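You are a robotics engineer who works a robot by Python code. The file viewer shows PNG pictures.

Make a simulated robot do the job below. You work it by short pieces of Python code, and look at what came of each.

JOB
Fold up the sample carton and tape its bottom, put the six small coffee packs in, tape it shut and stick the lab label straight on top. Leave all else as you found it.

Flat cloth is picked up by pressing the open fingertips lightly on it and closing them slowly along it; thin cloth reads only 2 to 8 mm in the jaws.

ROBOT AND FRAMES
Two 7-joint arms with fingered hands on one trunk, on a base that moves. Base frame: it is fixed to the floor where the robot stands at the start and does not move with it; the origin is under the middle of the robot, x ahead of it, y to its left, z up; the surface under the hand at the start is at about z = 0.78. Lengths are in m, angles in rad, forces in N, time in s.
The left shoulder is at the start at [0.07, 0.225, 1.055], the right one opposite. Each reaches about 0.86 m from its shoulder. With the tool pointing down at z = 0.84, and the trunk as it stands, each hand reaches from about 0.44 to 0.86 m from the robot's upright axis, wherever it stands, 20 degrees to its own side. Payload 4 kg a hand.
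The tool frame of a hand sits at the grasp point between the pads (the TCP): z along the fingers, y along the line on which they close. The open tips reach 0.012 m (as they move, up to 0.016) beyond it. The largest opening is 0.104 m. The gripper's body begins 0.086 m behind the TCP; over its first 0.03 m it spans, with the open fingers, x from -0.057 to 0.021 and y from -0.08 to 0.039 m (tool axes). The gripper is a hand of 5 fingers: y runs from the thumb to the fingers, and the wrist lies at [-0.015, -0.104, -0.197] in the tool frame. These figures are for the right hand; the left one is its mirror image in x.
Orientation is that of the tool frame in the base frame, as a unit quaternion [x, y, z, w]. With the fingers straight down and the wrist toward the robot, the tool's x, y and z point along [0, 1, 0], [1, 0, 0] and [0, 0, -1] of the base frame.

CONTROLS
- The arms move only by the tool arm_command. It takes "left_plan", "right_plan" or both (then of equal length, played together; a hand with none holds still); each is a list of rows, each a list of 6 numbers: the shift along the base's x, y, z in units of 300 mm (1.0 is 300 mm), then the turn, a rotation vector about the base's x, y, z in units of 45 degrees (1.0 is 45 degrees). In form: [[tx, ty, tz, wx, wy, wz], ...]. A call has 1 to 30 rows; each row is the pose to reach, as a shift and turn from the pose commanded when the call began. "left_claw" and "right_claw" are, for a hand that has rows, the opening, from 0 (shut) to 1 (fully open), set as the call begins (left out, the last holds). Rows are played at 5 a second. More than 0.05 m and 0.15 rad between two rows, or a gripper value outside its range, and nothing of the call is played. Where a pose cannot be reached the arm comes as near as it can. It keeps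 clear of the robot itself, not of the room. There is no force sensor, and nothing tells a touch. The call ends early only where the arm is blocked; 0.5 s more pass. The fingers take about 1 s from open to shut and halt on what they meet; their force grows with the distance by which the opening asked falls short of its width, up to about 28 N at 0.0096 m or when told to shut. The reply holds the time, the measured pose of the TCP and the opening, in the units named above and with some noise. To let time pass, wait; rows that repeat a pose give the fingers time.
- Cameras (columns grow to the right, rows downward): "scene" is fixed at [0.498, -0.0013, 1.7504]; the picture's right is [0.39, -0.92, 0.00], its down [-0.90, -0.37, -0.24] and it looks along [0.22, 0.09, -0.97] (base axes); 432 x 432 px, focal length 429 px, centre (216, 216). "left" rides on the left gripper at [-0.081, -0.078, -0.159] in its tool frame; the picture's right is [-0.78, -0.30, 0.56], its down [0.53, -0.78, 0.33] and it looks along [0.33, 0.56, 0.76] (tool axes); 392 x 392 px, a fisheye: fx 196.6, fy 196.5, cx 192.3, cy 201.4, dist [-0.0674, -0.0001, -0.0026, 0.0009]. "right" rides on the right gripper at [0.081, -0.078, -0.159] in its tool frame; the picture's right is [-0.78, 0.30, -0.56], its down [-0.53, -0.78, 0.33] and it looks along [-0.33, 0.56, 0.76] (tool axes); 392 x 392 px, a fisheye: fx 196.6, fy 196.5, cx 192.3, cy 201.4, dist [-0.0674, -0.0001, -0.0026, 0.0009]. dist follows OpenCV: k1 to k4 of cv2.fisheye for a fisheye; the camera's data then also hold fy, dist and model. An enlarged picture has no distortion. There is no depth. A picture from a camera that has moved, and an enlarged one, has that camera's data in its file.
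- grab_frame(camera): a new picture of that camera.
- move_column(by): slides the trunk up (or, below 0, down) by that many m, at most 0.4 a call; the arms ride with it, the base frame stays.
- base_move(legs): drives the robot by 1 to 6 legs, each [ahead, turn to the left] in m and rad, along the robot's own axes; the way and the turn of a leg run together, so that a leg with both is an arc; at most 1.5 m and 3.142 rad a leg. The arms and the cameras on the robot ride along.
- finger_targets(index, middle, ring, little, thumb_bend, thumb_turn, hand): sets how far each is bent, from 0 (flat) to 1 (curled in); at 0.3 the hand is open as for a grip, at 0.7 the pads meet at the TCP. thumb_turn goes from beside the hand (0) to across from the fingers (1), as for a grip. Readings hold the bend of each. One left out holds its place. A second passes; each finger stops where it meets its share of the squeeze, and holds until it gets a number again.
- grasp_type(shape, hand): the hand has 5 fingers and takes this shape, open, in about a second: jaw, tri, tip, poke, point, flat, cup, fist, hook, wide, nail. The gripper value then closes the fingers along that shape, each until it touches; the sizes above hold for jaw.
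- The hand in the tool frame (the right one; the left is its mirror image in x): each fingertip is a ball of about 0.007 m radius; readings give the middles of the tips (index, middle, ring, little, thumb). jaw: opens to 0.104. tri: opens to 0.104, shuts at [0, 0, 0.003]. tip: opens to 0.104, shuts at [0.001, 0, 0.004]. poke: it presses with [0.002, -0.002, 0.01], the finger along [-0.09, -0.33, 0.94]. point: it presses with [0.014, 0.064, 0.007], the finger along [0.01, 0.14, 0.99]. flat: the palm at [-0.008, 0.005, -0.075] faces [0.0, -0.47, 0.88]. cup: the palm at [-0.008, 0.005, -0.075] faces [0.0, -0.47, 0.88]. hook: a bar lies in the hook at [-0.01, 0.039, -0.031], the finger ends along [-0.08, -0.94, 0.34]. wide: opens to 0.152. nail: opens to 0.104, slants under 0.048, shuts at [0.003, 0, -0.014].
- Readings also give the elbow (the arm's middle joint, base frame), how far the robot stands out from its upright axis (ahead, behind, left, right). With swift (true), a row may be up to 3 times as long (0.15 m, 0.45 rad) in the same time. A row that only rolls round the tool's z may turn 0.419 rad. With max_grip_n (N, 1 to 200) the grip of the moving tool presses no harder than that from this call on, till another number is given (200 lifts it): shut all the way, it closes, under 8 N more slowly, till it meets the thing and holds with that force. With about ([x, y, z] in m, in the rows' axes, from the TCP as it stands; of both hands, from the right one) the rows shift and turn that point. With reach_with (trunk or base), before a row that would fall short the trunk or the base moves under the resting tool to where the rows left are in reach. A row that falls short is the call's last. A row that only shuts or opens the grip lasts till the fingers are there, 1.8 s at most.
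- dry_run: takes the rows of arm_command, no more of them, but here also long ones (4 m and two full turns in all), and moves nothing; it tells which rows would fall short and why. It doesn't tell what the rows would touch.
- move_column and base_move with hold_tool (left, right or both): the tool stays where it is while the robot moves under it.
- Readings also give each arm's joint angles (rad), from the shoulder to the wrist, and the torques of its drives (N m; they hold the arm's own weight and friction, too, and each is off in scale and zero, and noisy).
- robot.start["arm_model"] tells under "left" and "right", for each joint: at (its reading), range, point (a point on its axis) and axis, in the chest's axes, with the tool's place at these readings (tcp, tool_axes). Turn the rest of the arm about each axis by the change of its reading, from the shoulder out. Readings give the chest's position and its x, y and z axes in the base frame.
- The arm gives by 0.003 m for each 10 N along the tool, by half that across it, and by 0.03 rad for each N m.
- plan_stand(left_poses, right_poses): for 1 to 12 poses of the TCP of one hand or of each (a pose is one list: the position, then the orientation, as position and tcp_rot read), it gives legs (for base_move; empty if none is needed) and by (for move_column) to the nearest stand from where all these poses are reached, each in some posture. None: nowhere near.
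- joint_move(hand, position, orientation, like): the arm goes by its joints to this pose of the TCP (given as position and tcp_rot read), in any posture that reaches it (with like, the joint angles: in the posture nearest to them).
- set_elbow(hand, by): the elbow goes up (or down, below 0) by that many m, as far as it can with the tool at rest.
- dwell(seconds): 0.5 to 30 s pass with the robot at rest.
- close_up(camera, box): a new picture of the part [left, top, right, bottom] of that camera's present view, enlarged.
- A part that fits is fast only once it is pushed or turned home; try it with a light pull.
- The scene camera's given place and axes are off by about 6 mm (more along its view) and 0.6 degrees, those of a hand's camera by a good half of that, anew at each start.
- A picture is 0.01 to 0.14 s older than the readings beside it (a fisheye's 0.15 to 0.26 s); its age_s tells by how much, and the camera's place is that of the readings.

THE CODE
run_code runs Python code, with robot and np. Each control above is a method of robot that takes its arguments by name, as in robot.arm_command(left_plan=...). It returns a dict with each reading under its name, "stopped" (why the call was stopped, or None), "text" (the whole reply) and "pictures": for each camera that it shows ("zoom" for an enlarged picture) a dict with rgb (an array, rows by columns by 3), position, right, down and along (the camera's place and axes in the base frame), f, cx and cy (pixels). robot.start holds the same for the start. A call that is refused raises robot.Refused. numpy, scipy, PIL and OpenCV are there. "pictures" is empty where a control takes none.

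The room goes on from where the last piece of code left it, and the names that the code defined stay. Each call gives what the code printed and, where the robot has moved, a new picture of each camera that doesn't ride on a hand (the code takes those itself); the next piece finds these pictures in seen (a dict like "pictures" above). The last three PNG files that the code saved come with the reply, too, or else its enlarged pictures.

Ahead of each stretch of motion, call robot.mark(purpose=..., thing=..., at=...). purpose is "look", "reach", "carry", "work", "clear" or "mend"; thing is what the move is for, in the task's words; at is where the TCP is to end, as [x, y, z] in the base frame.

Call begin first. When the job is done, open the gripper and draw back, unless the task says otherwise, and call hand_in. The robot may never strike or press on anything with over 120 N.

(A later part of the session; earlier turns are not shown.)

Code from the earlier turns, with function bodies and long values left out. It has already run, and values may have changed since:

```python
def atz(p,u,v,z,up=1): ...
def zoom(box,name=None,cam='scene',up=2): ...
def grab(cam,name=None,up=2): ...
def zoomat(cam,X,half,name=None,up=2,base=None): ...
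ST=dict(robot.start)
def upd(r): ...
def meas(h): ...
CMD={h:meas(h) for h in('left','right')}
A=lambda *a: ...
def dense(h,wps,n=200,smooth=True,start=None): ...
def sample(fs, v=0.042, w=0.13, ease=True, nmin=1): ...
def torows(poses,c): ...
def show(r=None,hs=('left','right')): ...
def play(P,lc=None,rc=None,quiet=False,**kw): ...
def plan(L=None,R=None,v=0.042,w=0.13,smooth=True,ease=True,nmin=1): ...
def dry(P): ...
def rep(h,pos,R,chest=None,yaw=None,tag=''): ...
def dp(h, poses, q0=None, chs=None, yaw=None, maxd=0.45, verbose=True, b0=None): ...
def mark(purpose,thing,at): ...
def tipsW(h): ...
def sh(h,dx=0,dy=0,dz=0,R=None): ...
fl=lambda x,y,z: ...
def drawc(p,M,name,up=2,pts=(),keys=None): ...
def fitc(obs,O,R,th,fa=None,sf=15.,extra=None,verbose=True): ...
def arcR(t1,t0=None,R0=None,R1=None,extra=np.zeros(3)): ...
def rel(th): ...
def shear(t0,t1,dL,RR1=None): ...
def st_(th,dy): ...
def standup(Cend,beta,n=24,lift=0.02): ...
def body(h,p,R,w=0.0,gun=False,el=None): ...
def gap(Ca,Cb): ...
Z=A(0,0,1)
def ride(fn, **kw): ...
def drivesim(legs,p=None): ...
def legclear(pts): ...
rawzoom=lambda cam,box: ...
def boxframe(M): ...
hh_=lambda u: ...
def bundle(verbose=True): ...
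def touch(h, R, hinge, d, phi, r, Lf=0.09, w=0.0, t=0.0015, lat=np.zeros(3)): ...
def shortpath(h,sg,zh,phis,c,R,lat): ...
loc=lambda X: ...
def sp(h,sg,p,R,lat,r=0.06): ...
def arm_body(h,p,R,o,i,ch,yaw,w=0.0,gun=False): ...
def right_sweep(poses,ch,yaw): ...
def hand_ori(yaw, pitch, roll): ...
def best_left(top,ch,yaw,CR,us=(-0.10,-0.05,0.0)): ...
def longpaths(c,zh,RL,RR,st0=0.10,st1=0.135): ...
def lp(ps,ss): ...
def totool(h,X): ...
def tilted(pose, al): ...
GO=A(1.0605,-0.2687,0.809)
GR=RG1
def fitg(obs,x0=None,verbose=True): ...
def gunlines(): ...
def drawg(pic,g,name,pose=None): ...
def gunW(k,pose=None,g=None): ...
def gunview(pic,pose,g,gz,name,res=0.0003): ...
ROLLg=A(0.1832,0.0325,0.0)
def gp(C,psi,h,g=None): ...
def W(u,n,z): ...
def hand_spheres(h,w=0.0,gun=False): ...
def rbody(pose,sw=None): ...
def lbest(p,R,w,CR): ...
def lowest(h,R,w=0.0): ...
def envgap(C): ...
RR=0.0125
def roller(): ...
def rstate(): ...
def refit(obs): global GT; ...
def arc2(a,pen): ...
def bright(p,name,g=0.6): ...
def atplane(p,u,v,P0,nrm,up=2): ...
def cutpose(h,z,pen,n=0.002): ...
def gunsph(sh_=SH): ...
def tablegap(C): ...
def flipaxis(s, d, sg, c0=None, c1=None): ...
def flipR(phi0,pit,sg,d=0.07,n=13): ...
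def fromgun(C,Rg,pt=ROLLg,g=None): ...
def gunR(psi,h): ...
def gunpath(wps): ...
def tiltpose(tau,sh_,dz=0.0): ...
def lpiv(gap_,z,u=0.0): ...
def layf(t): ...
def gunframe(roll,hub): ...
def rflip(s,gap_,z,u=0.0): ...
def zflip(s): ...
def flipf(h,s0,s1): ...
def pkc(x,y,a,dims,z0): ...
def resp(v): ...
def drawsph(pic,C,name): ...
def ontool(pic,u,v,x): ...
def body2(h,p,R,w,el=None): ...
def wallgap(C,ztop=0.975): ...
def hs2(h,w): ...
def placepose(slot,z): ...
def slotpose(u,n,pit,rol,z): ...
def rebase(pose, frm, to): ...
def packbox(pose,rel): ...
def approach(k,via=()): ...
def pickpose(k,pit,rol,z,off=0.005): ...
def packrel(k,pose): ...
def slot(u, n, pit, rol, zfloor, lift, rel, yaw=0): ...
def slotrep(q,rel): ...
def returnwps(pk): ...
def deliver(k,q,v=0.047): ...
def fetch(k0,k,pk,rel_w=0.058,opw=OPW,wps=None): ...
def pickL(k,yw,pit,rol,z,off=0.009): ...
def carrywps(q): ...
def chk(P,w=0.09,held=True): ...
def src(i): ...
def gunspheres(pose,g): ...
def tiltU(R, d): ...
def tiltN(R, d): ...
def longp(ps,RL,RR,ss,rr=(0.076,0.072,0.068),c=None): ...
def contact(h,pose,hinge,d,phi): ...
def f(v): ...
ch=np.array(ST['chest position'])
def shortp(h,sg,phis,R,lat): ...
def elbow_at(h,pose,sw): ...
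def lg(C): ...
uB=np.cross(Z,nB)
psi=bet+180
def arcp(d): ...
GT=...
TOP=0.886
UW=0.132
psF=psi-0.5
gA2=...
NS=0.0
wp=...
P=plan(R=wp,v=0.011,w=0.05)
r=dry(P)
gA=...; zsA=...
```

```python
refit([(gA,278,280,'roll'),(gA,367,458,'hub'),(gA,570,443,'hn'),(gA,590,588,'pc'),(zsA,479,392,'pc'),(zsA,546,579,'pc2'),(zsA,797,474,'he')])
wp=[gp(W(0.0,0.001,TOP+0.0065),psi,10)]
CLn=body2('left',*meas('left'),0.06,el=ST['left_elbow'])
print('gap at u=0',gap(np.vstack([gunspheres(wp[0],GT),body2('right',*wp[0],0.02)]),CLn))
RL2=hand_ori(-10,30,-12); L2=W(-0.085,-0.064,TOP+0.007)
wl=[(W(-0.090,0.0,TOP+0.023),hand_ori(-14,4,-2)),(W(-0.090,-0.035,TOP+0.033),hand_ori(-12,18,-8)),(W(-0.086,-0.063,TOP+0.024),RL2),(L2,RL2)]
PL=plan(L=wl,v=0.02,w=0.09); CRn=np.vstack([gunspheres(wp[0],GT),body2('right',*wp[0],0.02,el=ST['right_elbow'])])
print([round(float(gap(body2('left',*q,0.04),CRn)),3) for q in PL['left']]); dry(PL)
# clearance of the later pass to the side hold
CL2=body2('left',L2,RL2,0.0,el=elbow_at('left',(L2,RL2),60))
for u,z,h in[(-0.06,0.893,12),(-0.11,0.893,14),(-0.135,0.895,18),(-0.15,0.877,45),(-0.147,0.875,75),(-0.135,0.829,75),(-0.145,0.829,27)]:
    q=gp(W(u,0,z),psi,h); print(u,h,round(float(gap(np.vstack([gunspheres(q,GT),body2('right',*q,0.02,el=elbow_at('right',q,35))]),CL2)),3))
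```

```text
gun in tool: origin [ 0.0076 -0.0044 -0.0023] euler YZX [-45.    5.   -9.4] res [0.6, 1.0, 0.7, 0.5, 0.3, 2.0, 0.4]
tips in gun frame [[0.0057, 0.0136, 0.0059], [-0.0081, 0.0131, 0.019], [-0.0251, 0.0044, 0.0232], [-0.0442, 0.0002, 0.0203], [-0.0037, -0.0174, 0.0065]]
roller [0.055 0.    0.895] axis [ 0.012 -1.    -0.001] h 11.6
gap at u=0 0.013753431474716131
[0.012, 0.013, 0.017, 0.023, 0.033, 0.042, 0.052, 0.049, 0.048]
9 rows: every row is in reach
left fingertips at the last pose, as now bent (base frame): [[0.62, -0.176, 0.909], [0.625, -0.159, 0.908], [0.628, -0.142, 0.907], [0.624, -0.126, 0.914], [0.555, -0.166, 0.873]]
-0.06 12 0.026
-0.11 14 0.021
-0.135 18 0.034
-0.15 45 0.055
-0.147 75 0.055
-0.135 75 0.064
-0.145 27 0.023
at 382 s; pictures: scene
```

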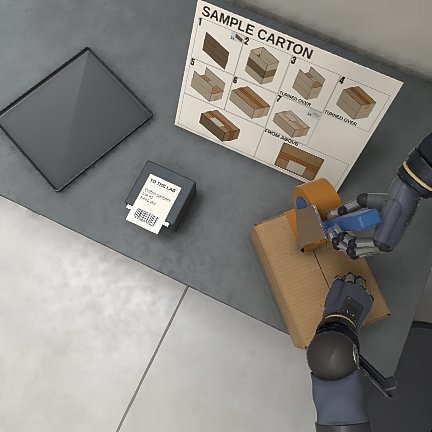

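```python
wp=[gp(W(0.004,0.001,TOP+0.0065),psi,10)]
mark('work','tape (along the top seam)',wp[-1][0])
P=plan(R=wp,v=0.014,w=0.05); play(P,quiet=True); rstate(); roller()
PL=plan(L=wl,v=0.018,w=0.09)
mark('work','sample carton (steady it beside the seam)',L2)
play({'left':PL['left'][:2]},quiet=True); play({'left':PL['left'][2:]},lc=0.0)
print('left tips',[loc(x).tolist() for x in tipsW('left')],ST['left_bend']); rstate(); roller()
gA=zoom([45,70,275,300],'a.png',cam='right'); zsA=zoomat('scene',A(0.70,-0.15,0.95),100,'b.png'); glD=grab('left','l.png')
```

```text
rot err deg (u,n,z) [-0.23  0.14 -0.46] bend [0.69, 0.68, 0.73, 0.76, 0.62, 1.0] tips [[0.0082, 0.0104, 0.0034], [-0.0108, 0.0109, 0.0027], [-0.0262, 0.0015, -0.0048], [-0.0379, -0.0047, -0.0195], [-0.0006, -0.0208, 0.0026]]
roller [0.007 0.002 0.893] axis [ 0.008 -1.    -0.004] h 10.1
left [ 0.585  -0.1659  0.8986] err mm [-1.8  1.4  5.6] deg [ 0.1 -0.5  0.1] grip 0.0186 q [0.853, 0.398, -0.946, 0.902, 2.11, -1.251, -1.429] elb [0.2662, -0.362, 1.0845]
t 385.8 chest [0.5465, -0.7258, 1.2774] base [0.5503, -0.7248, 1.406] stopped None
left tips [[-0.082, -0.053, 0.902], [-0.067, -0.062, 0.899], [-0.057, -0.075, 0.898], [-0.027, -0.07, 0.921], [-0.094, -0.072, 0.893]] [0.66, 0.65, 0.67, 0.44, 0.62, 1.0]
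rot err deg (u,n,z) [-0.21  0.15 -0.07] bend [0.69, 0.68, 0.73, 0.76, 0.62, 1.0] tips [[0.0082, 0.0104, 0.0034], [-0.0108, 0.0109, 0.0027], [-0.0262, 0.0015, -0.0048], [-0.0379, -0.0047, -0.0195], [-0.0006, -0.0208, 0.0026]]
roller [0.005 0.004 0.894] axis [ 0.001 -1.    -0.004] h 10.2
at 386 s; pictures: scene, a.png, b.png, l.png
```

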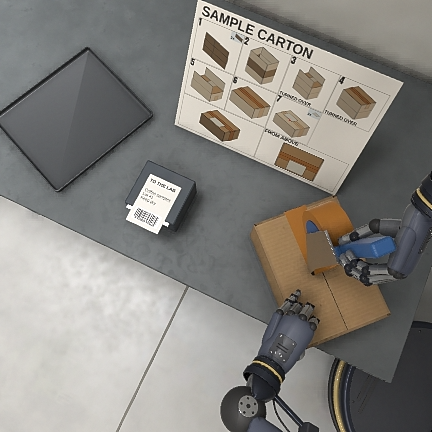

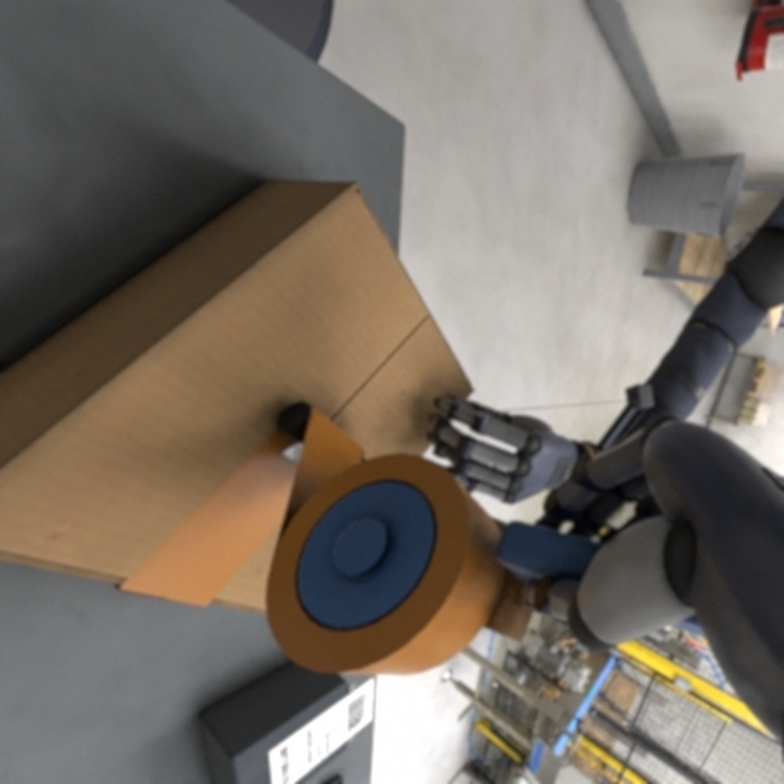

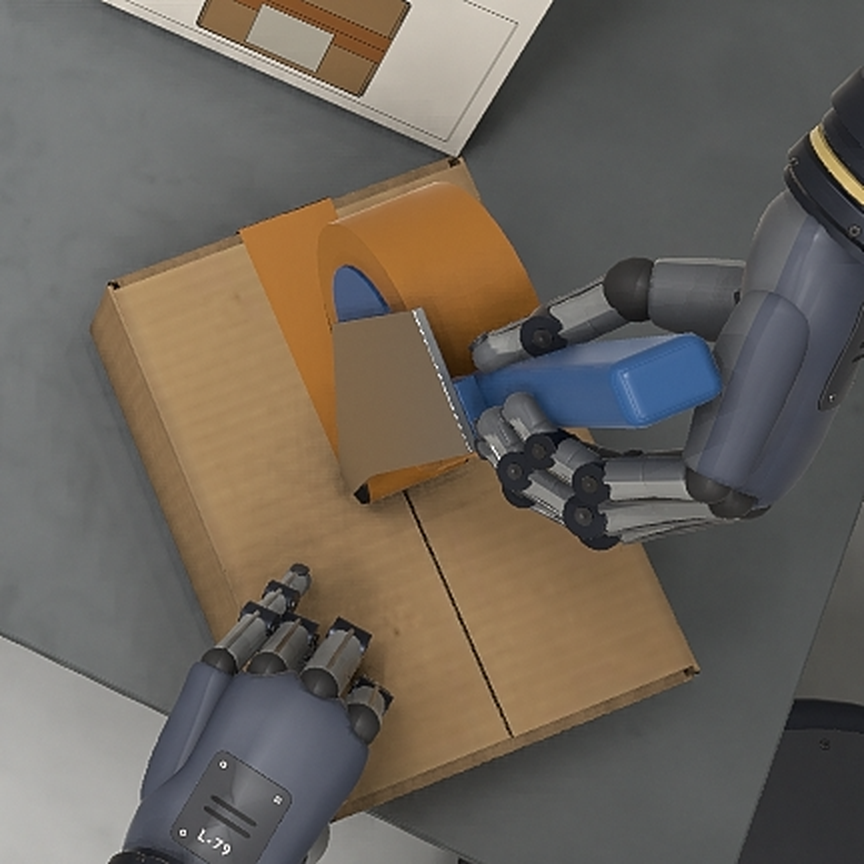

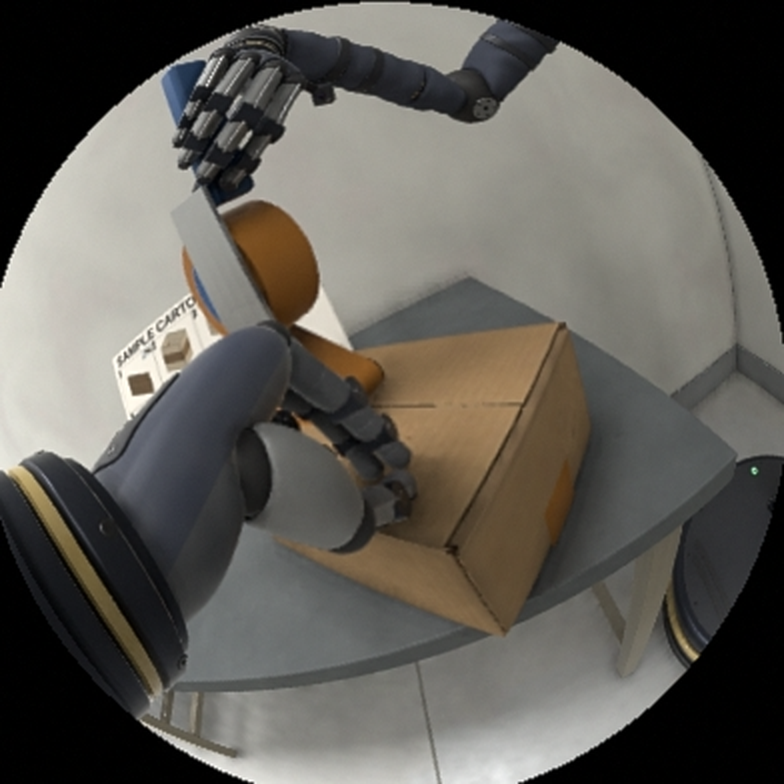

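```python
refit([(gA,294,416,'roll'),(gA,360,547,'hub'),(gA,510,540,'hn'),(gA,522,640,'pc'),(zsA,415,310,'pc'),(zsA,471,450,'pc2'),(zsA,666,381,'he')])
print('near edge',loc(atz(zsA,690,679,0.883,2)),loc(atz(zsA,345,816,0.883,2)),'seam',loc(atz(zsA,512,736,0.886,2)),loc(atz(zsA,408,495,0.886,2)))
zN=zoom([215,150,325,325-65],cam='left') if False else zoomat('left',W(-0.132,0,0.83),70,base=glD); bright(zN,'c.png',0.7)
UN=-0.132
def arc2(a,r_): a=np.radians(a); return W(UN+0.002-r_*np.sin(a),0.0,0.8835+r_*np.cos(a))
wp=[gp(W(-0.06,0.0,TOP+0.007),psi,12),gp(W(-0.12,0.0,TOP+0.007),psi,14),gp(W(-0.131,0.0,TOP+0.0085),psi,16),gp(arc2(40,0.0135),psi,22),gp(arc2(70,0.016),psi,42),gp(W(UN-RR-0.004,0,0.879),psi,62),gp(W(UN-RR-0.005,0,0.876),psi,75)]
fR=gunpath([(p+R.apply(GT[0]+GT[1].apply(ROLLg)),R*GT[1]) for p,R in wp]); P=sample({'right':fR},0.02,0.10); r=dry(P)
dp('right',P['right'],q0=ST['right_joint angles']);
CLn=body2('left',*meas('left'),0.02,el=ST['left_elbow'])
print([(loc(gunW(ROLLg,q)).tolist(),round(float(gap(np.vstack([gunspheres(q,GT),body2('right',*q,0.02)]),CLn)),3)) for q in P['right']])
```

```text
gun in tool: origin [ 0.0044 -0.0051 -0.0017] euler YZX [-44.5   5.4 -10.2] res [0.3, 0.6, 1.0, 1.6, 0.3, 2.6, 0.5]
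tips in gun frame [[0.0077, 0.0144, 0.0036], [-0.0062, 0.0139, 0.0166], [-0.0233, 0.0052, 0.0205], [-0.0424, 0.0013, 0.0175], [-0.002, -0.0166, 0.0037]]
roller [0.004 0.003 0.896] axis [-0.011 -1.    -0.012] h 9.7
near edge [-0.131  0.086  0.883] [-0.131 -0.085  0.883] seam [-0.125 -0.001  0.886] [-0.01  -0.001  0.886]
21 rows: right hand would fall short: row 18, 19, 20, 21 (row 18: the arm would meet the robot's body; short by 0.007 m and 0.035 rad; another posture of the arm reaches the last pose; with reach_with the robot looks for a place from which the rows are in reach)
right fingertips at the last pose, as now bent (base frame): [[0.462, -0.369, 0.939], [0.444, -0.368, 0.943], [0.431, -0.376, 0.955], [0.42, -0.39, 0.965], [0.461, -0.369, 0.97]]
right margin 0.27
   0 36 [ 0.84  0.35 -0.55  1.66  1.3  -1.51 -1.88]
   3 36 [ 0.78  0.33 -0.6   1.86  1.19 -1.5  -1.72]
   6 36 [ 0.74  0.29 -0.68  2.01  1.07 -1.51 -1.58]
   10 36 [ 0.71  0.16 -0.9   2.2   0.68 -1.64 -1.45]
   13 48 [ 0.82  0.11 -1.31  2.22  0.36 -1.68 -1.28]
   16 28 [ 0.46 -0.04 -1.41  2.11 -0.21 -1.74 -1.6 ]
   20 32 [ 0.46 -0.08 -1.68  1.88 -0.48 -1.72 -1.52]
[([-0.007, 0.0, 0.894], 0.051), ([-0.024, 0.0, 0.894], 0.041), ([-0.041, 0.0, 0.893], 0.031), ([-0.058, 0.0, 0.893], 0.022), ([-0.075, -0.0, 0.893], 0.017), ([-0.092, -0.0, 0.893], 0.016), ([-0.11, -0.0, 0.893], 0.018), ([-0.125, 0.0, 0.894], 0.025), ([-0.134, -0.0, 0.894], 0.031), ([-0.139, 0.0, 0.894], 0.036), ([-0.141, -0.0, 0.893], 0.04), ([-0.143, -0.0, 0.892], 0.045), ([-0.144, 0.0, 0.89], 0.05), ([-0.145, 0.0, 0.889], 0.053), ([-0.146, 0.0, 0.886], 0.056), ([-0.147, -0.0, 0.883], 0.059), ([-0.148, -0.0, 0.88], 0.059), ([-0.149, -0.0, 0.879], 0.06), ([-0.149, -0.0, 0.877], 0.06), ([-0.149, 0.0, 0.876], 0.061), ([-0.15, -0.0, 0.876], 0.061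)]
at 386 s; pictures: scene, c.png
```

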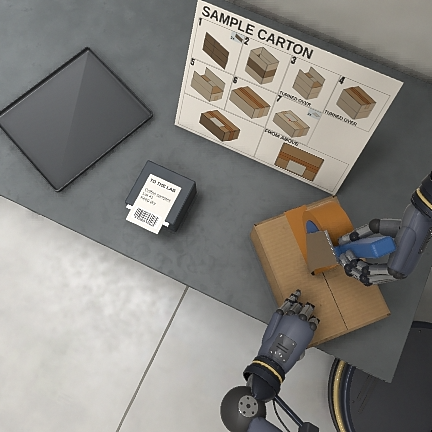

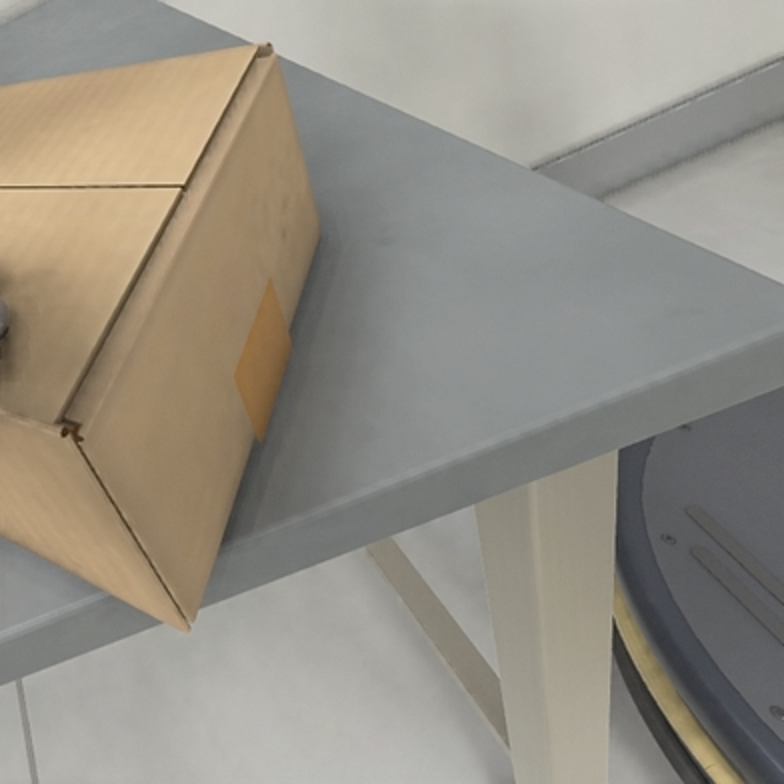

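```python
print('bottom tail',loc(atplane(zN,272,281,W(UN,0,0),uB)),loc(atplane(zN,235,375,W(UN,0,0),uB)),loc(atplane(zN,260,443,W(UN,0,0),uB)))
B0=np.array(ST['robot x, y, heading'])
tail=[gp(W(-0.134,0,0.873),psi,75),gp(W(-0.134,0,0.85),psi,75),gp(W(-0.134,0,0.826),psi,75),gp(W(-0.145,0,0.828),psi,50),gp(W(-0.145,0,0.828),psi,27)]
allp=P['right'][::2]+[P['right'][-1]]+tail
for leg,dz in (([-0.03,0],0),([-0.05,0],0),([-0.04,-0.12],0),([-0.06,-0.15],0),([0,0],0.08),([0,0],-0.1),([-0.03,0],-0.08)):
    B1=drivesim([leg])[-1]; Pq=[rebase((p-Z*dz,R),B1,B0) for p,R in allp]
    rr=robot.dry_run(right_plan=torows(Pq,CMD['right'])); c=A(B1[0],B1[1],1.277+dz)
    print(leg,dz,rr['text'].split('\n')[0][:170]); rep('left',*CMD['left'],c,B1[2])
```

```text
bottom tail [-0.132  0.027  0.813] [-0.132 -0.02   0.815] [-0.132 -0.022  0.777]
[-0.03, 0] 0 every row is in reach
 l D0.62  | q6- sw -40..140(148) best 48 m0.61 [ 0.9  0.3 -0.8  0.6  2.  -1.4 -1.5] | q6+ sw -40..140(184) best 48 m0.61 [ 0.9  0.3 -0.8  0.6 -1.2  1.4  1.6]
[-0.05, 0] 0 every row is in reach
 l D0.64  | q6- sw -40..144(152) best -40 m0.29 [ 1.  -0.1  0.7  0.3  0.5 -1.7 -1.7] | q6+ sw -40..144(188) best -32 m0.29 [ 1.  -0.1  0.6  0.3 -2.5  1.7  1.4]
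[-0.04, -0.12] 0 every row is in reach
 l D0.61  | q6- sw -40..140(152) best 59 m0.72 [ 0.9  0.5 -0.9  0.8  2.1 -1.3 -1.5] | q6+ sw -40..140(184) best 68 m0.76 [ 0.9  0.5 -1.   0.8 -0.9  1.2  1.6]
[-0.06, -0.15] 0 every row is in reach
 l D0.62  | q6- sw -40..144(156) best 52 m0.64 [ 0.9  0.4 -0.7  0.7  2.  -1.4 -1.5] | q6+ sw -40..144(188) best 52 m0.64 [ 0.9  0.4 -0.7  0.7 -1.1  1.4  1.6]
[0, 0] 0.08 every row is in reach
 l D0.63  | q6- sw -40..144(152) best -8 m0.40 [ 0.8 -0.   0.2  0.4  1.  -1.6 -1.7] | q6+ sw -40..144(188) best -8 m0.40 [ 0.8 -0.   0.2  0.4 -2.1  1.6  1.4]
[0, 0] -0.1 right hand would fall short: row 10, 11, 12, 13, 14, 15, 16 (row 10: the arm would meet the robot's body; short by 0.027 m and 0.122 rad; another posture of the arm reach
 l D0.55  | q6- sw -16..136(124) best 59 m0.75 [ 0.9  0.5 -0.9  1.2  2.1 -1.2 -1.2] | q6+ sw -16..136(156) best 88 m0.98 [ 1.2  0.6 -1.5  1.2 -0.5  1.   1.8]
[-0.03, 0] -0.08 right hand would fall short: row 11, 12 (row 11: the arm would meet the robot's body; short by 0.014 m and 0.07 rad; another posture of the arm reaches the last pose; wit
 l D0.59  | q6- sw -32..140(144) best 59 m0.72 [ 1.   0.4 -1.   0.9  2.1 -1.3 -1.3] | q6+ sw -32..140(176) best 92 m0.89 [ 1.3  0.5 -1.6  0.9 -0.4  1.1  1.6]
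at 386 s; pictures: scene
```

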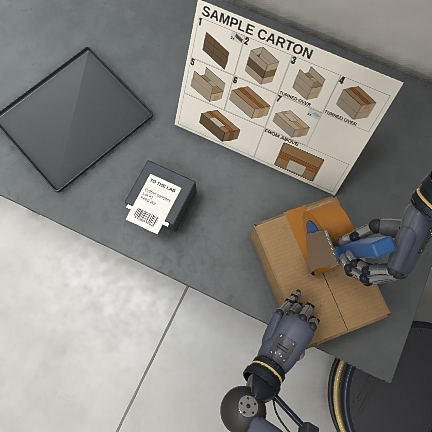

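```python
import cv2
Hm=cv2.getPerspectiveTransform(np.float32([[80,440],[274,54],[321,240],[190,627]]),np.float32([[-0.0895,0.099],[0.0895,0.099],[0.0895,0.002],[-0.0895,0.002]]))
print(cv2.perspectiveTransform(np.float32([[[272,281],[235,375],[260,443],[291,349]]]),Hm).round(4))
zN2=zoomat('left',W(-0.132,0,0.80),30,base=glD); bright(zN2,'c.png',0.7)
zb=zoom([195,20,400,225-0],'b.png')
```

```text
[[[ 0.032   0.033 ]
  [-0.0154  0.0341]
  [-0.016  -0.0046]
  [ 0.0302 -0.0045]]]
at 386 s; pictures: c.png, b.png
```

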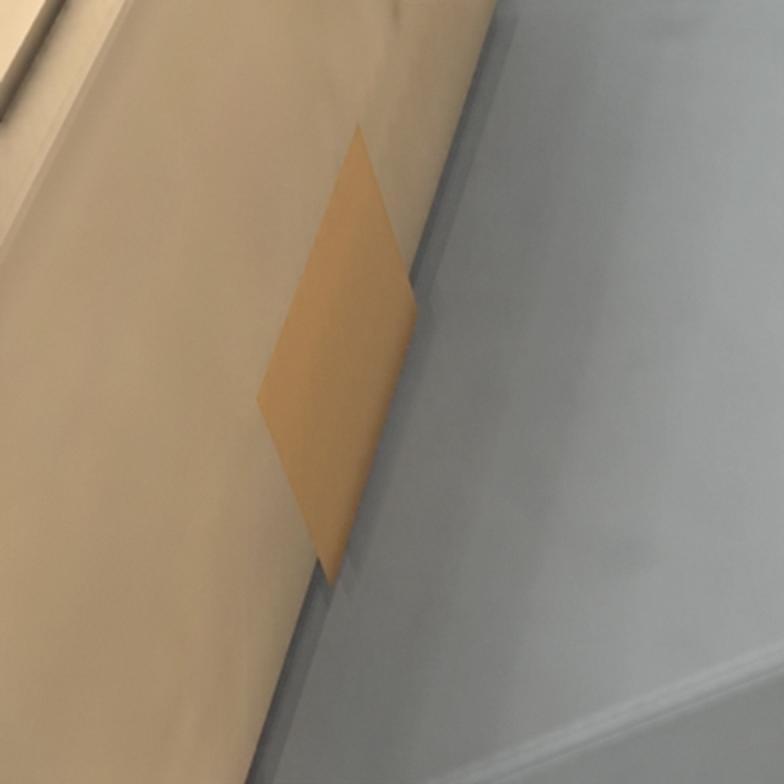

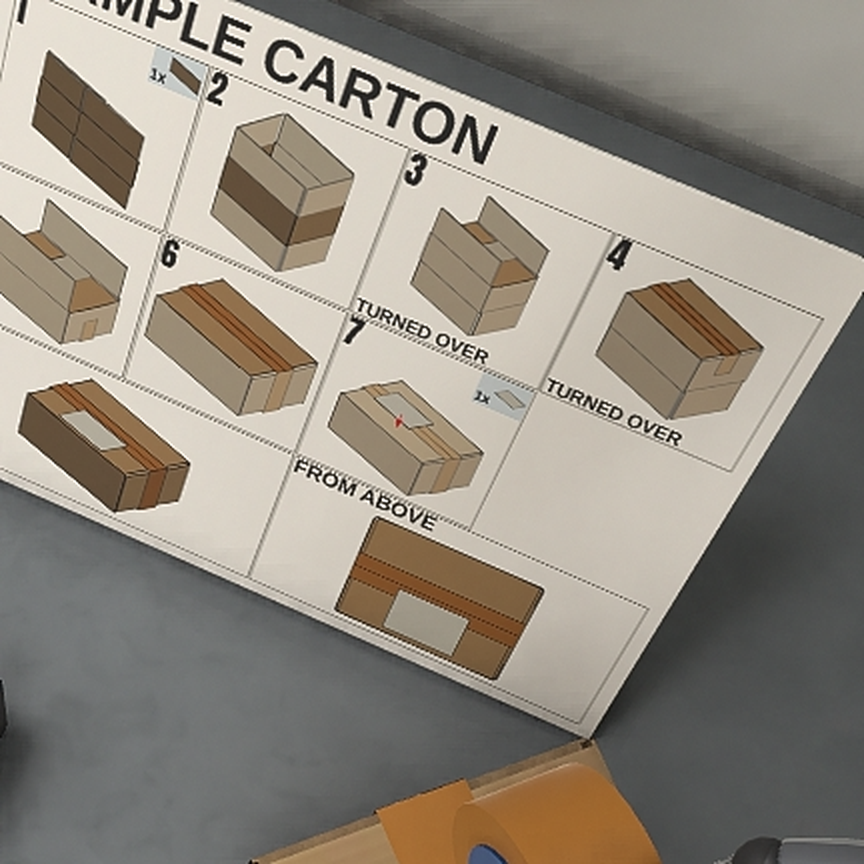

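```python
for dz in (0.03,0.045,0.06):
    Pq=[(p-Z*dz,R) for p,R in allp+[gp(W(-0.149,0,0.876),psi+4,80)]]
    rr=robot.dry_run(right_plan=torows(Pq,CMD['right'])); c=ch+Z*dz
    print(dz,rr['text'].split('\n')[0][:170]); rep('left',*CMD['left'],c); rep('right',A(GO[0],GO[1],0.803),GR,c)
for leg in([-0.03,-0.1],[-0.04,-0.12]):
    B1=drivesim([leg])[-1]; Pq=[rebase((p,R),B1,B0) for p,R in allp+[gp(W(-0.149,0,0.876),psi+4,80)]]
    rr=robot.dry_run(right_plan=torows(Pq,CMD['right'])); print(leg,rr['text'].split('\n')[0][:170])
```

```text
0.03 right hand would fall short: row 10, 11, 12, 13, 14, 15 (row 10: the arm would meet the robot's body; short by 0.027 m and 0.122 rad; another posture of the arm reaches t
 l D0.61  | q6- sw -40..140(152) best 56 m0.73 [ 0.8  0.3 -0.9  0.8  2.1 -1.3 -1.5] | q6+ sw -40..140(184) best 59 m0.74 [ 0.9  0.3 -1.   0.8 -1.   1.3  1.6]
 r D0.54  | q6- sw -40..140(184) best 68 m1.23 [ 0.2  0.8 -0.4  1.3  1.1 -0.7 -0.4] | q6+ sw -16..140(128) best 28 m0.50 [ 0.2  0.5  0.2  1.3 -2.4  1.   2.5]
0.045 every row is in reach
 l D0.62  | q6- sw -40..140(148) best 48 m0.66 [ 0.8  0.3 -0.8  0.7  2.  -1.3 -1.6] | q6+ sw -40..140(184) best 48 m0.66 [ 0.8  0.3 -0.8  0.7 -1.2  1.3  1.6]
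 r D0.55  | q6- sw -40..144(184) best 64 m1.18 [ 0.2  0.8 -0.4  1.2  1.1 -0.7 -0.4] | q6+ sw -16..144(156) best 32 m0.53 [ 0.2  0.5  0.1  1.2 -2.3  1.   2.5]
0.06 every row is in reach
 l D0.62  | q6- sw -40..140(148) best 32 m0.57 [ 0.8  0.2 -0.5  0.6  1.7 -1.4 -1.6] | q6+ sw -40..140(184) best 32 m0.57 [ 0.8  0.2 -0.5  0.6 -1.5  1.4  1.5]
 r D0.56  | q6- sw -40..144(184) best 59 m1.13 [ 0.2  0.7 -0.3  1.2  1.1 -0.7 -0.5] | q6+ sw -16..144(164) best 32 m0.56 [ 0.2  0.5  0.1  1.2 -2.3  0.9  2.4]
[-0.03, -0.1] right hand would fall short: row 10, 11, 12, 13 (row 10: the arm would meet the robot's body; short by 0.007 m and 0.035 rad; another posture of the arm reaches the last 
[-0.04, -0.12] every row is in reach
at 386 s; pictures: scene
```

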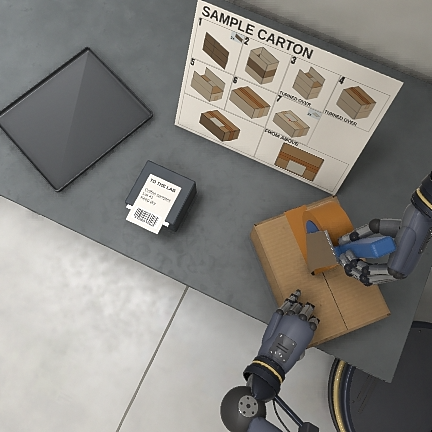

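```python
mark('work','tape (make room for the near wall)',CMD['right'][0])
r=upd(robot.move_column(by=0.06,hold_tool='both')); print(r['stopped']); show(); rstate(); roller()
ch=np.array(ST['chest position'])
print('left tips',[loc(x).tolist() for x in tipsW('left')])
rr=robot.dry_run(right_plan=torows(allp,CMD['right'])); print(rr['text'][:400])
rr=robot.dry_run(right_plan=[[0,0,0,0,0,0]],left_plan=[[0,0,0,0,0,0]]); print(rr['text'][:700])
```

```text
None
left [ 0.5861 -0.1671  0.8969] err mm [-0.7  0.2  3.9] deg [ 0.2 -0.8  0.2] grip 0.0001 q [0.85, 0.279, -0.972, 0.613, 2.15, -1.295, -1.648] elb [0.3025, -0.3592, 1.1291]
right [ 0.6904 -0.1512  1.0831] err mm [ 2.4 -1.1  1.9] deg [ 0.  -0.3 -0.1] grip 0.0164 q [0.873, 0.48, -0.773, 1.583, 1.419, -1.274, -1.963] elb [0.9591, -0.4801, 1.1536]
t 387.8 chest [0.5463, -0.7271, 1.3356] base [0.5503, -0.7248, 1.404] stopped None
rot err deg (u,n,z) [-0.17  0.25 -0.1 ] bend [0.69, 0.68, 0.73, 0.76, 0.62, 1.0] tips [[0.0082, 0.0104, 0.0034], [-0.0108, 0.0109, 0.0027], [-0.0262, 0.0015, -0.0048], [-0.0379, -0.0047, -0.0195], [-0.0006, -0.0208, 0.0026]]
roller [0.005 0.003 0.896] axis [-0.01  -1.    -0.012] h 9.8
left tips [[-0.087, -0.055, 0.898], [-0.075, -0.067, 0.894], [-0.063, -0.079, 0.894], [-0.028, -0.069, 0.921], [-0.087, -0.065, 0.893]]
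every row is in reach
right fingertips at the last pose, as now bent (base frame): [[0.54, -0.295, 0.993], [0.526, -0.29, 1.005], [0.524, -0.287, 1.024], [0.523, -0.293, 1.044], [0.556, -0.279, 1.015]]
every row is in reach
left fingertips at the last pose, as now bent (base frame): [[0.591, -0.175, 0.893], [0.592, -0.158, 0.889], [0.593, -0.141, 0.888], [0.625, -0.125, 0.916], [0.584, -0.169, 0.889]]
right fingertips at the last pose, as now bent (base frame): [[0.684, -0.156, 1.071], [0.673, -0.148, 1.084], [0.675, -0.142, 1.102], [0.678, -0.143, 1.123], [0.704, -0.136, 1.085]]
at 388 s; pictures: scene
```

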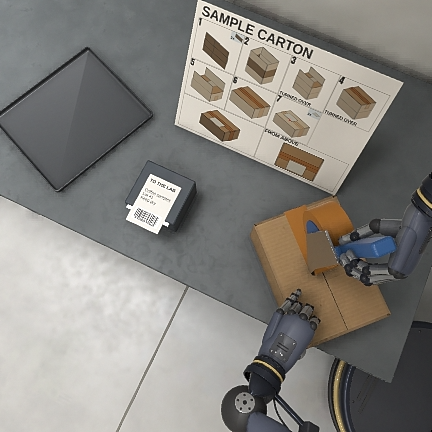

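```python
UN=-0.1315
wp=[gp(W(-0.06,0.0,TOP+0.007),psi,12),gp(W(-0.12,0.0,TOP+0.007),psi,14),gp(W(-0.131,0.0,TOP+0.0085),psi,16),gp(arc2(40,0.0135),psi,22),gp(arc2(70,0.016),psi,42),gp(W(UN-RR-0.004,0,0.880),psi,62),gp(W(UN-RR-0.005,0,0.877),psi,75)]
fR=gunpath([(p+R.apply(GT[0]+GT[1].apply(ROLLg)),R*GT[1]) for p,R in wp]); fL0=dense('left',[sh('left',dz=-0.003)])
P=sample({'left':lambda t:fL0(min(1,t*4)),'right':fR},0.018,0.10); r=dry(P)
if 'every row' in r['text']:
    mark('work','tape (to the end of the seam and over the edge)',wp[-1][0])
    play(P); rstate(); roller(); print('left tips',[loc(x).tolist() for x in tipsW('left')])
    gA=zoom([45,110,235,300],cam='right'); bright(gA,'a.png',0.7); zsA=zoomat('scene',A(0.58,-0.27,0.92),75,'b.png'); glE=grab('left'); zlE=zoomat('left',W(-0.19,0,0.91),85,base=glE); bright(zlE,'c.png',0.7)
```

```text
23 rows: every row is in reach
left fingertips at the last pose, as now bent (base frame): [[0.591, -0.175, 0.89], [0.592, -0.158, 0.886], [0.593, -0.141, 0.885], [0.625, -0.125, 0.913], [0.584, -0.169, 0.886]]
right fingertips at the last pose, as now bent (base frame): [[0.463, -0.368, 0.94], [0.445, -0.367, 0.944], [0.432, -0.375, 0.956], [0.421, -0.389, 0.966], [0.462, -0.368, 0.972]]
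left [ 0.5861 -0.1667  0.8965] err mm [-0.7  0.6  6.5] deg [ 0.4 -1.1 -0.1] grip 0.0001 q [0.852, 0.267, -0.969, 0.585, 2.152, -1.306, -1.667] elb [0.3088, -0.3579, 1.1344]
right [ 0.4594 -0.3725  0.9516] err mm [ 2.4 -0.6 -0.4] deg [ 0.   0.5 -0.1] grip 0.0171 q [0.511, -0.058, -1.805, 1.738, -0.44, -1.625, -1.319] elb [0.7697, -0.5315, 1.0486]
t 392.9 chest [0.546, -0.7275, 1.3362] base [0.5503, -0.7248, 1.404] stopped None
rot err deg (u,n,z) [ 0.36 -0.35 -0.08] bend [0.67, 0.67, 0.73, 0.77, 0.62, 1.0] tips [[0.0088, 0.0117, 0.0027], [-0.0114, 0.0125, 0.0028], [-0.0262, 0.0015, -0.0048], [-0.0383, -0.0063, -0.0204], [0.0002, -0.0177, 0.0027]]
roller [-0.148  0.002  0.876] axis [ 0.001 -1.     0.006] h 74.7
left tips [[-0.087, -0.055, 0.896], [-0.075, -0.068, 0.894], [-0.062, -0.079, 0.893], [-0.028, -0.069, 0.921], [-0.087, -0.066, 0.893]]
at 393 s; pictures: scene, a.png, b.png, c.png
```

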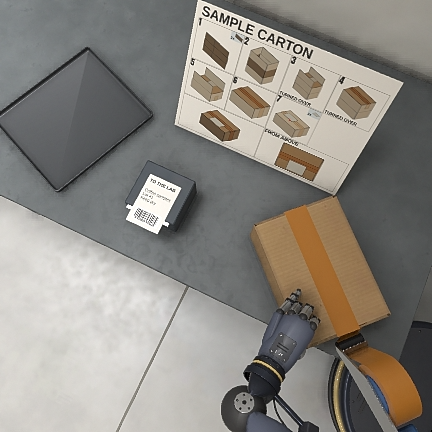

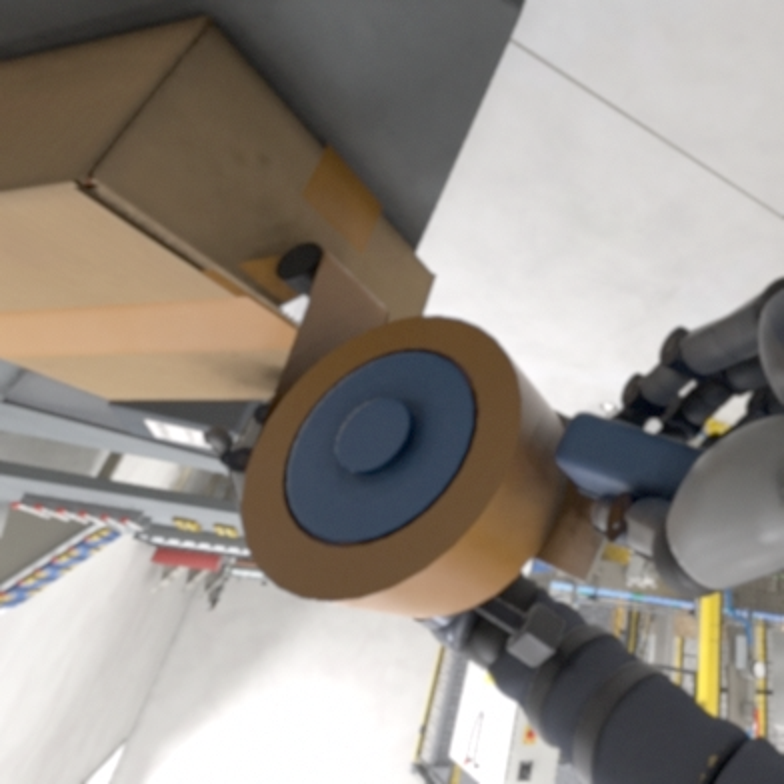

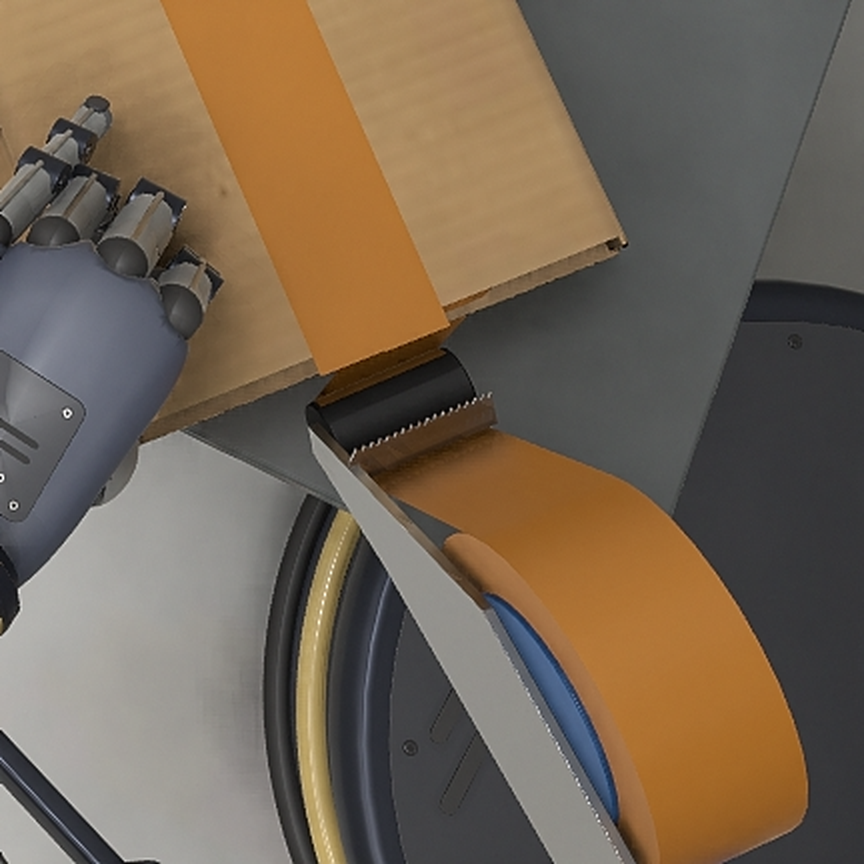

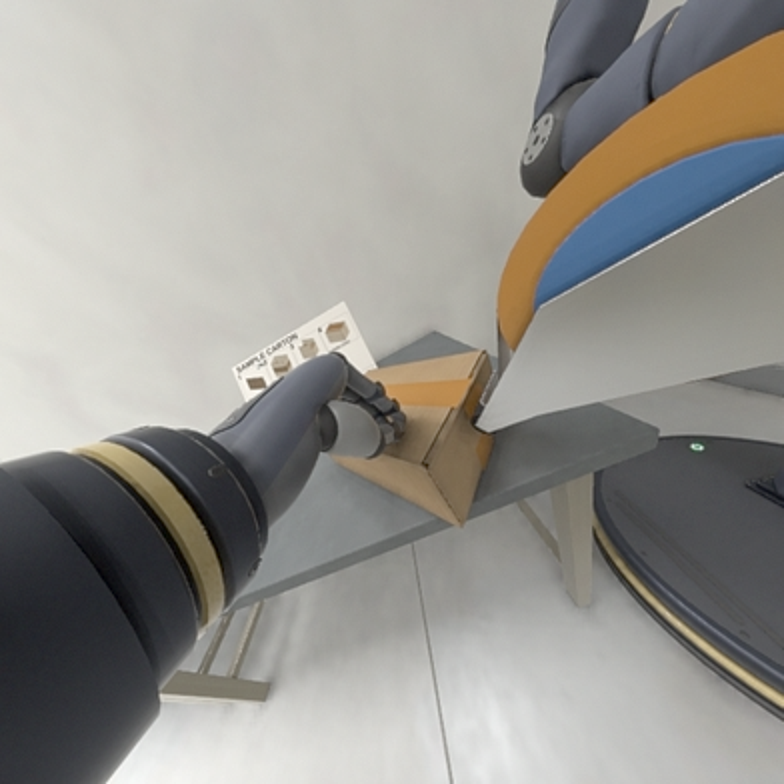

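```python
refit([(gA,299,261,'roll'),(gA,373,434,'hub'),(gA,572,438,'hn'),(gA,587,581,'pc'),(zsA,492,395,'bt'),(zsA,352,458,'btb')])
z1=zoomat('scene',W(-0.14,0.01,0.88),22,'a.png'); z2=zoom([70,150,135,215],cam='right'); bright(z2,'b.png',0.6); z3=zoomat('left',W(-0.14,0,0.875),30,base=glE); bright(z3,'c.png',0.7)
```

```text
gun in tool: origin [ 0.0076 -0.005  -0.0057] euler YZX [-46.5   9.6 -10.9] res [1.4, 1.2, 0.7, 0.3, 1.0, 1.7]
tips in gun frame [[0.0096, 0.0141, 0.0077], [-0.0039, 0.0144, 0.0228], [-0.0212, 0.0052, 0.0266], [-0.0419, 0.0013, 0.0238], [-0.0011, -0.0146, 0.0086]]
roller [-0.155 -0.001  0.864] axis [-0.048 -0.999  0.004] h 70.8
at 393 s; pictures: a.png, b.png, c.png
```

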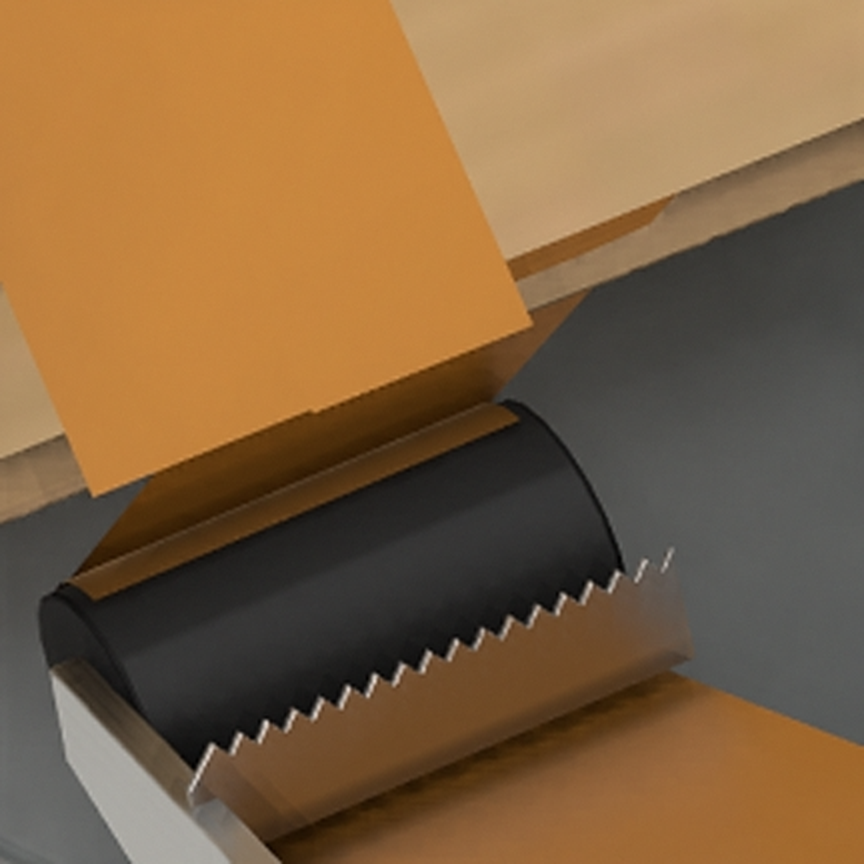

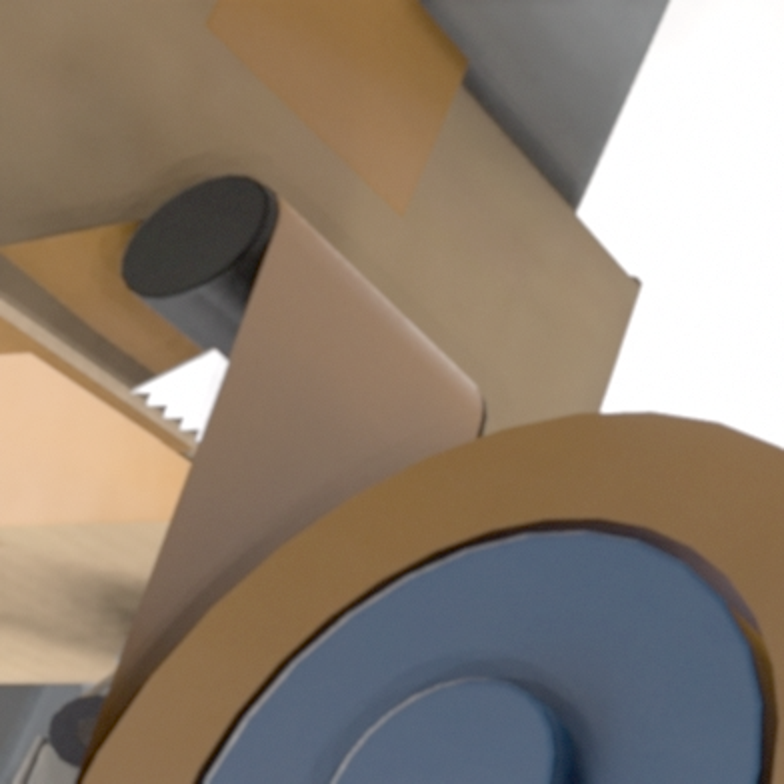

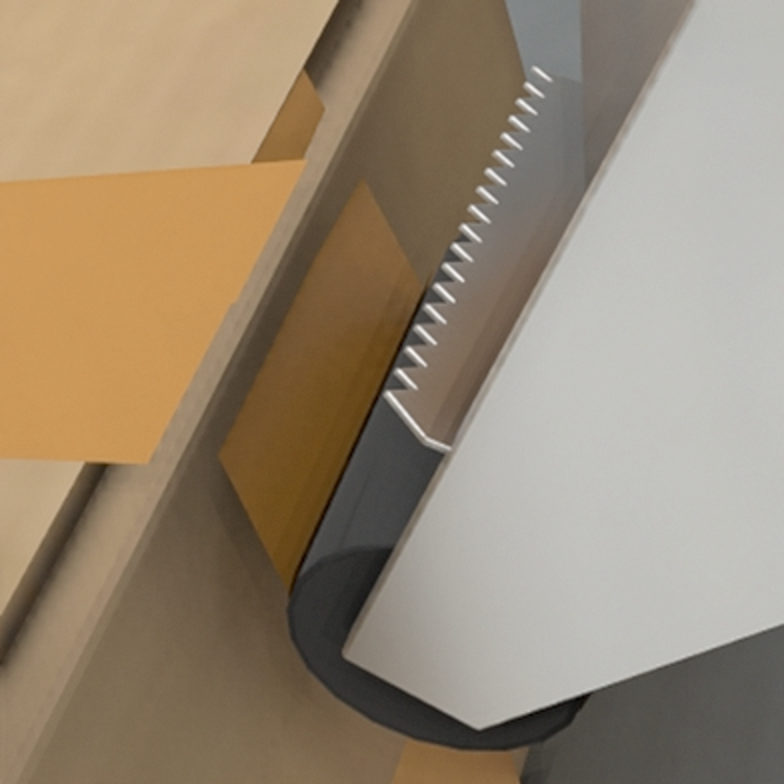

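```python
wp=[gp(W(UN-RR-0.003,0.0,0.875),psi,75),gp(W(UN-RR+0.008,0.0,0.875),psi,76),gp(W(UN-RR+0.009,0.0,0.853),psi,76)]
P=plan(R=wp,v=0.008,w=0.05); r=dry(P)
if 'every row' in r['text']:
    mark('work','tape (press it down the near end wall)',wp[-1][0])
    play(P); rstate(); roller(); print('left tips',[loc(x).tolist() for x in tipsW('left')])
    gA=zoom([45,110,235,300],cam='right'); bright(gA,'a.png',0.7); zsA=zoomat('scene',A(0.59,-0.26,0.89),45,'b.png'); glE=grab('left'); z3=zoomat('left',W(-0.14,0,0.865),34,base=glE); bright(z3,'c.png',0.7)
```

```text
8 rows: every row is in reach
right fingertips at the last pose, as now bent (base frame): [[0.471, -0.354, 0.912], [0.452, -0.353, 0.916], [0.438, -0.36, 0.928], [0.427, -0.375, 0.938], [0.468, -0.356, 0.944]]
right [ 0.4606 -0.3607  0.9262] err mm [-3.1 -2.2  0.4] deg [-0.4  0.8  0.4] grip 0.0181 q [0.304, -0.054, -1.642, 1.59, -0.684, -1.485, -1.443] elb [0.7589, -0.5921, 1.024]
t 394.9 chest [0.5449, -0.7274, 1.3362] base [0.5503, -0.7248, 1.404] stopped None
rot err deg (u,n,z) [ 0.27 -0.86  0.4 ] bend [0.64, 0.67, 0.73, 0.78, 0.62, 1.0] tips [[0.0085, 0.0147, 0.0031], [-0.0114, 0.0125, 0.0028], [-0.0262, 0.0015, -0.0048], [-0.036, -0.0085, -0.0224], [0.0027, -0.0174, 0.003]]
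roller [-0.14  -0.002  0.851] axis [-0.007 -1.     0.005] h 75.1
left tips [[-0.087, -0.055, 0.896], [-0.075, -0.068, 0.894], [-0.062, -0.079, 0.893], [-0.028, -0.07, 0.921], [-0.087, -0.066, 0.893]]
at 395 s; pictures: scene, a.png, b.png, c.png
```

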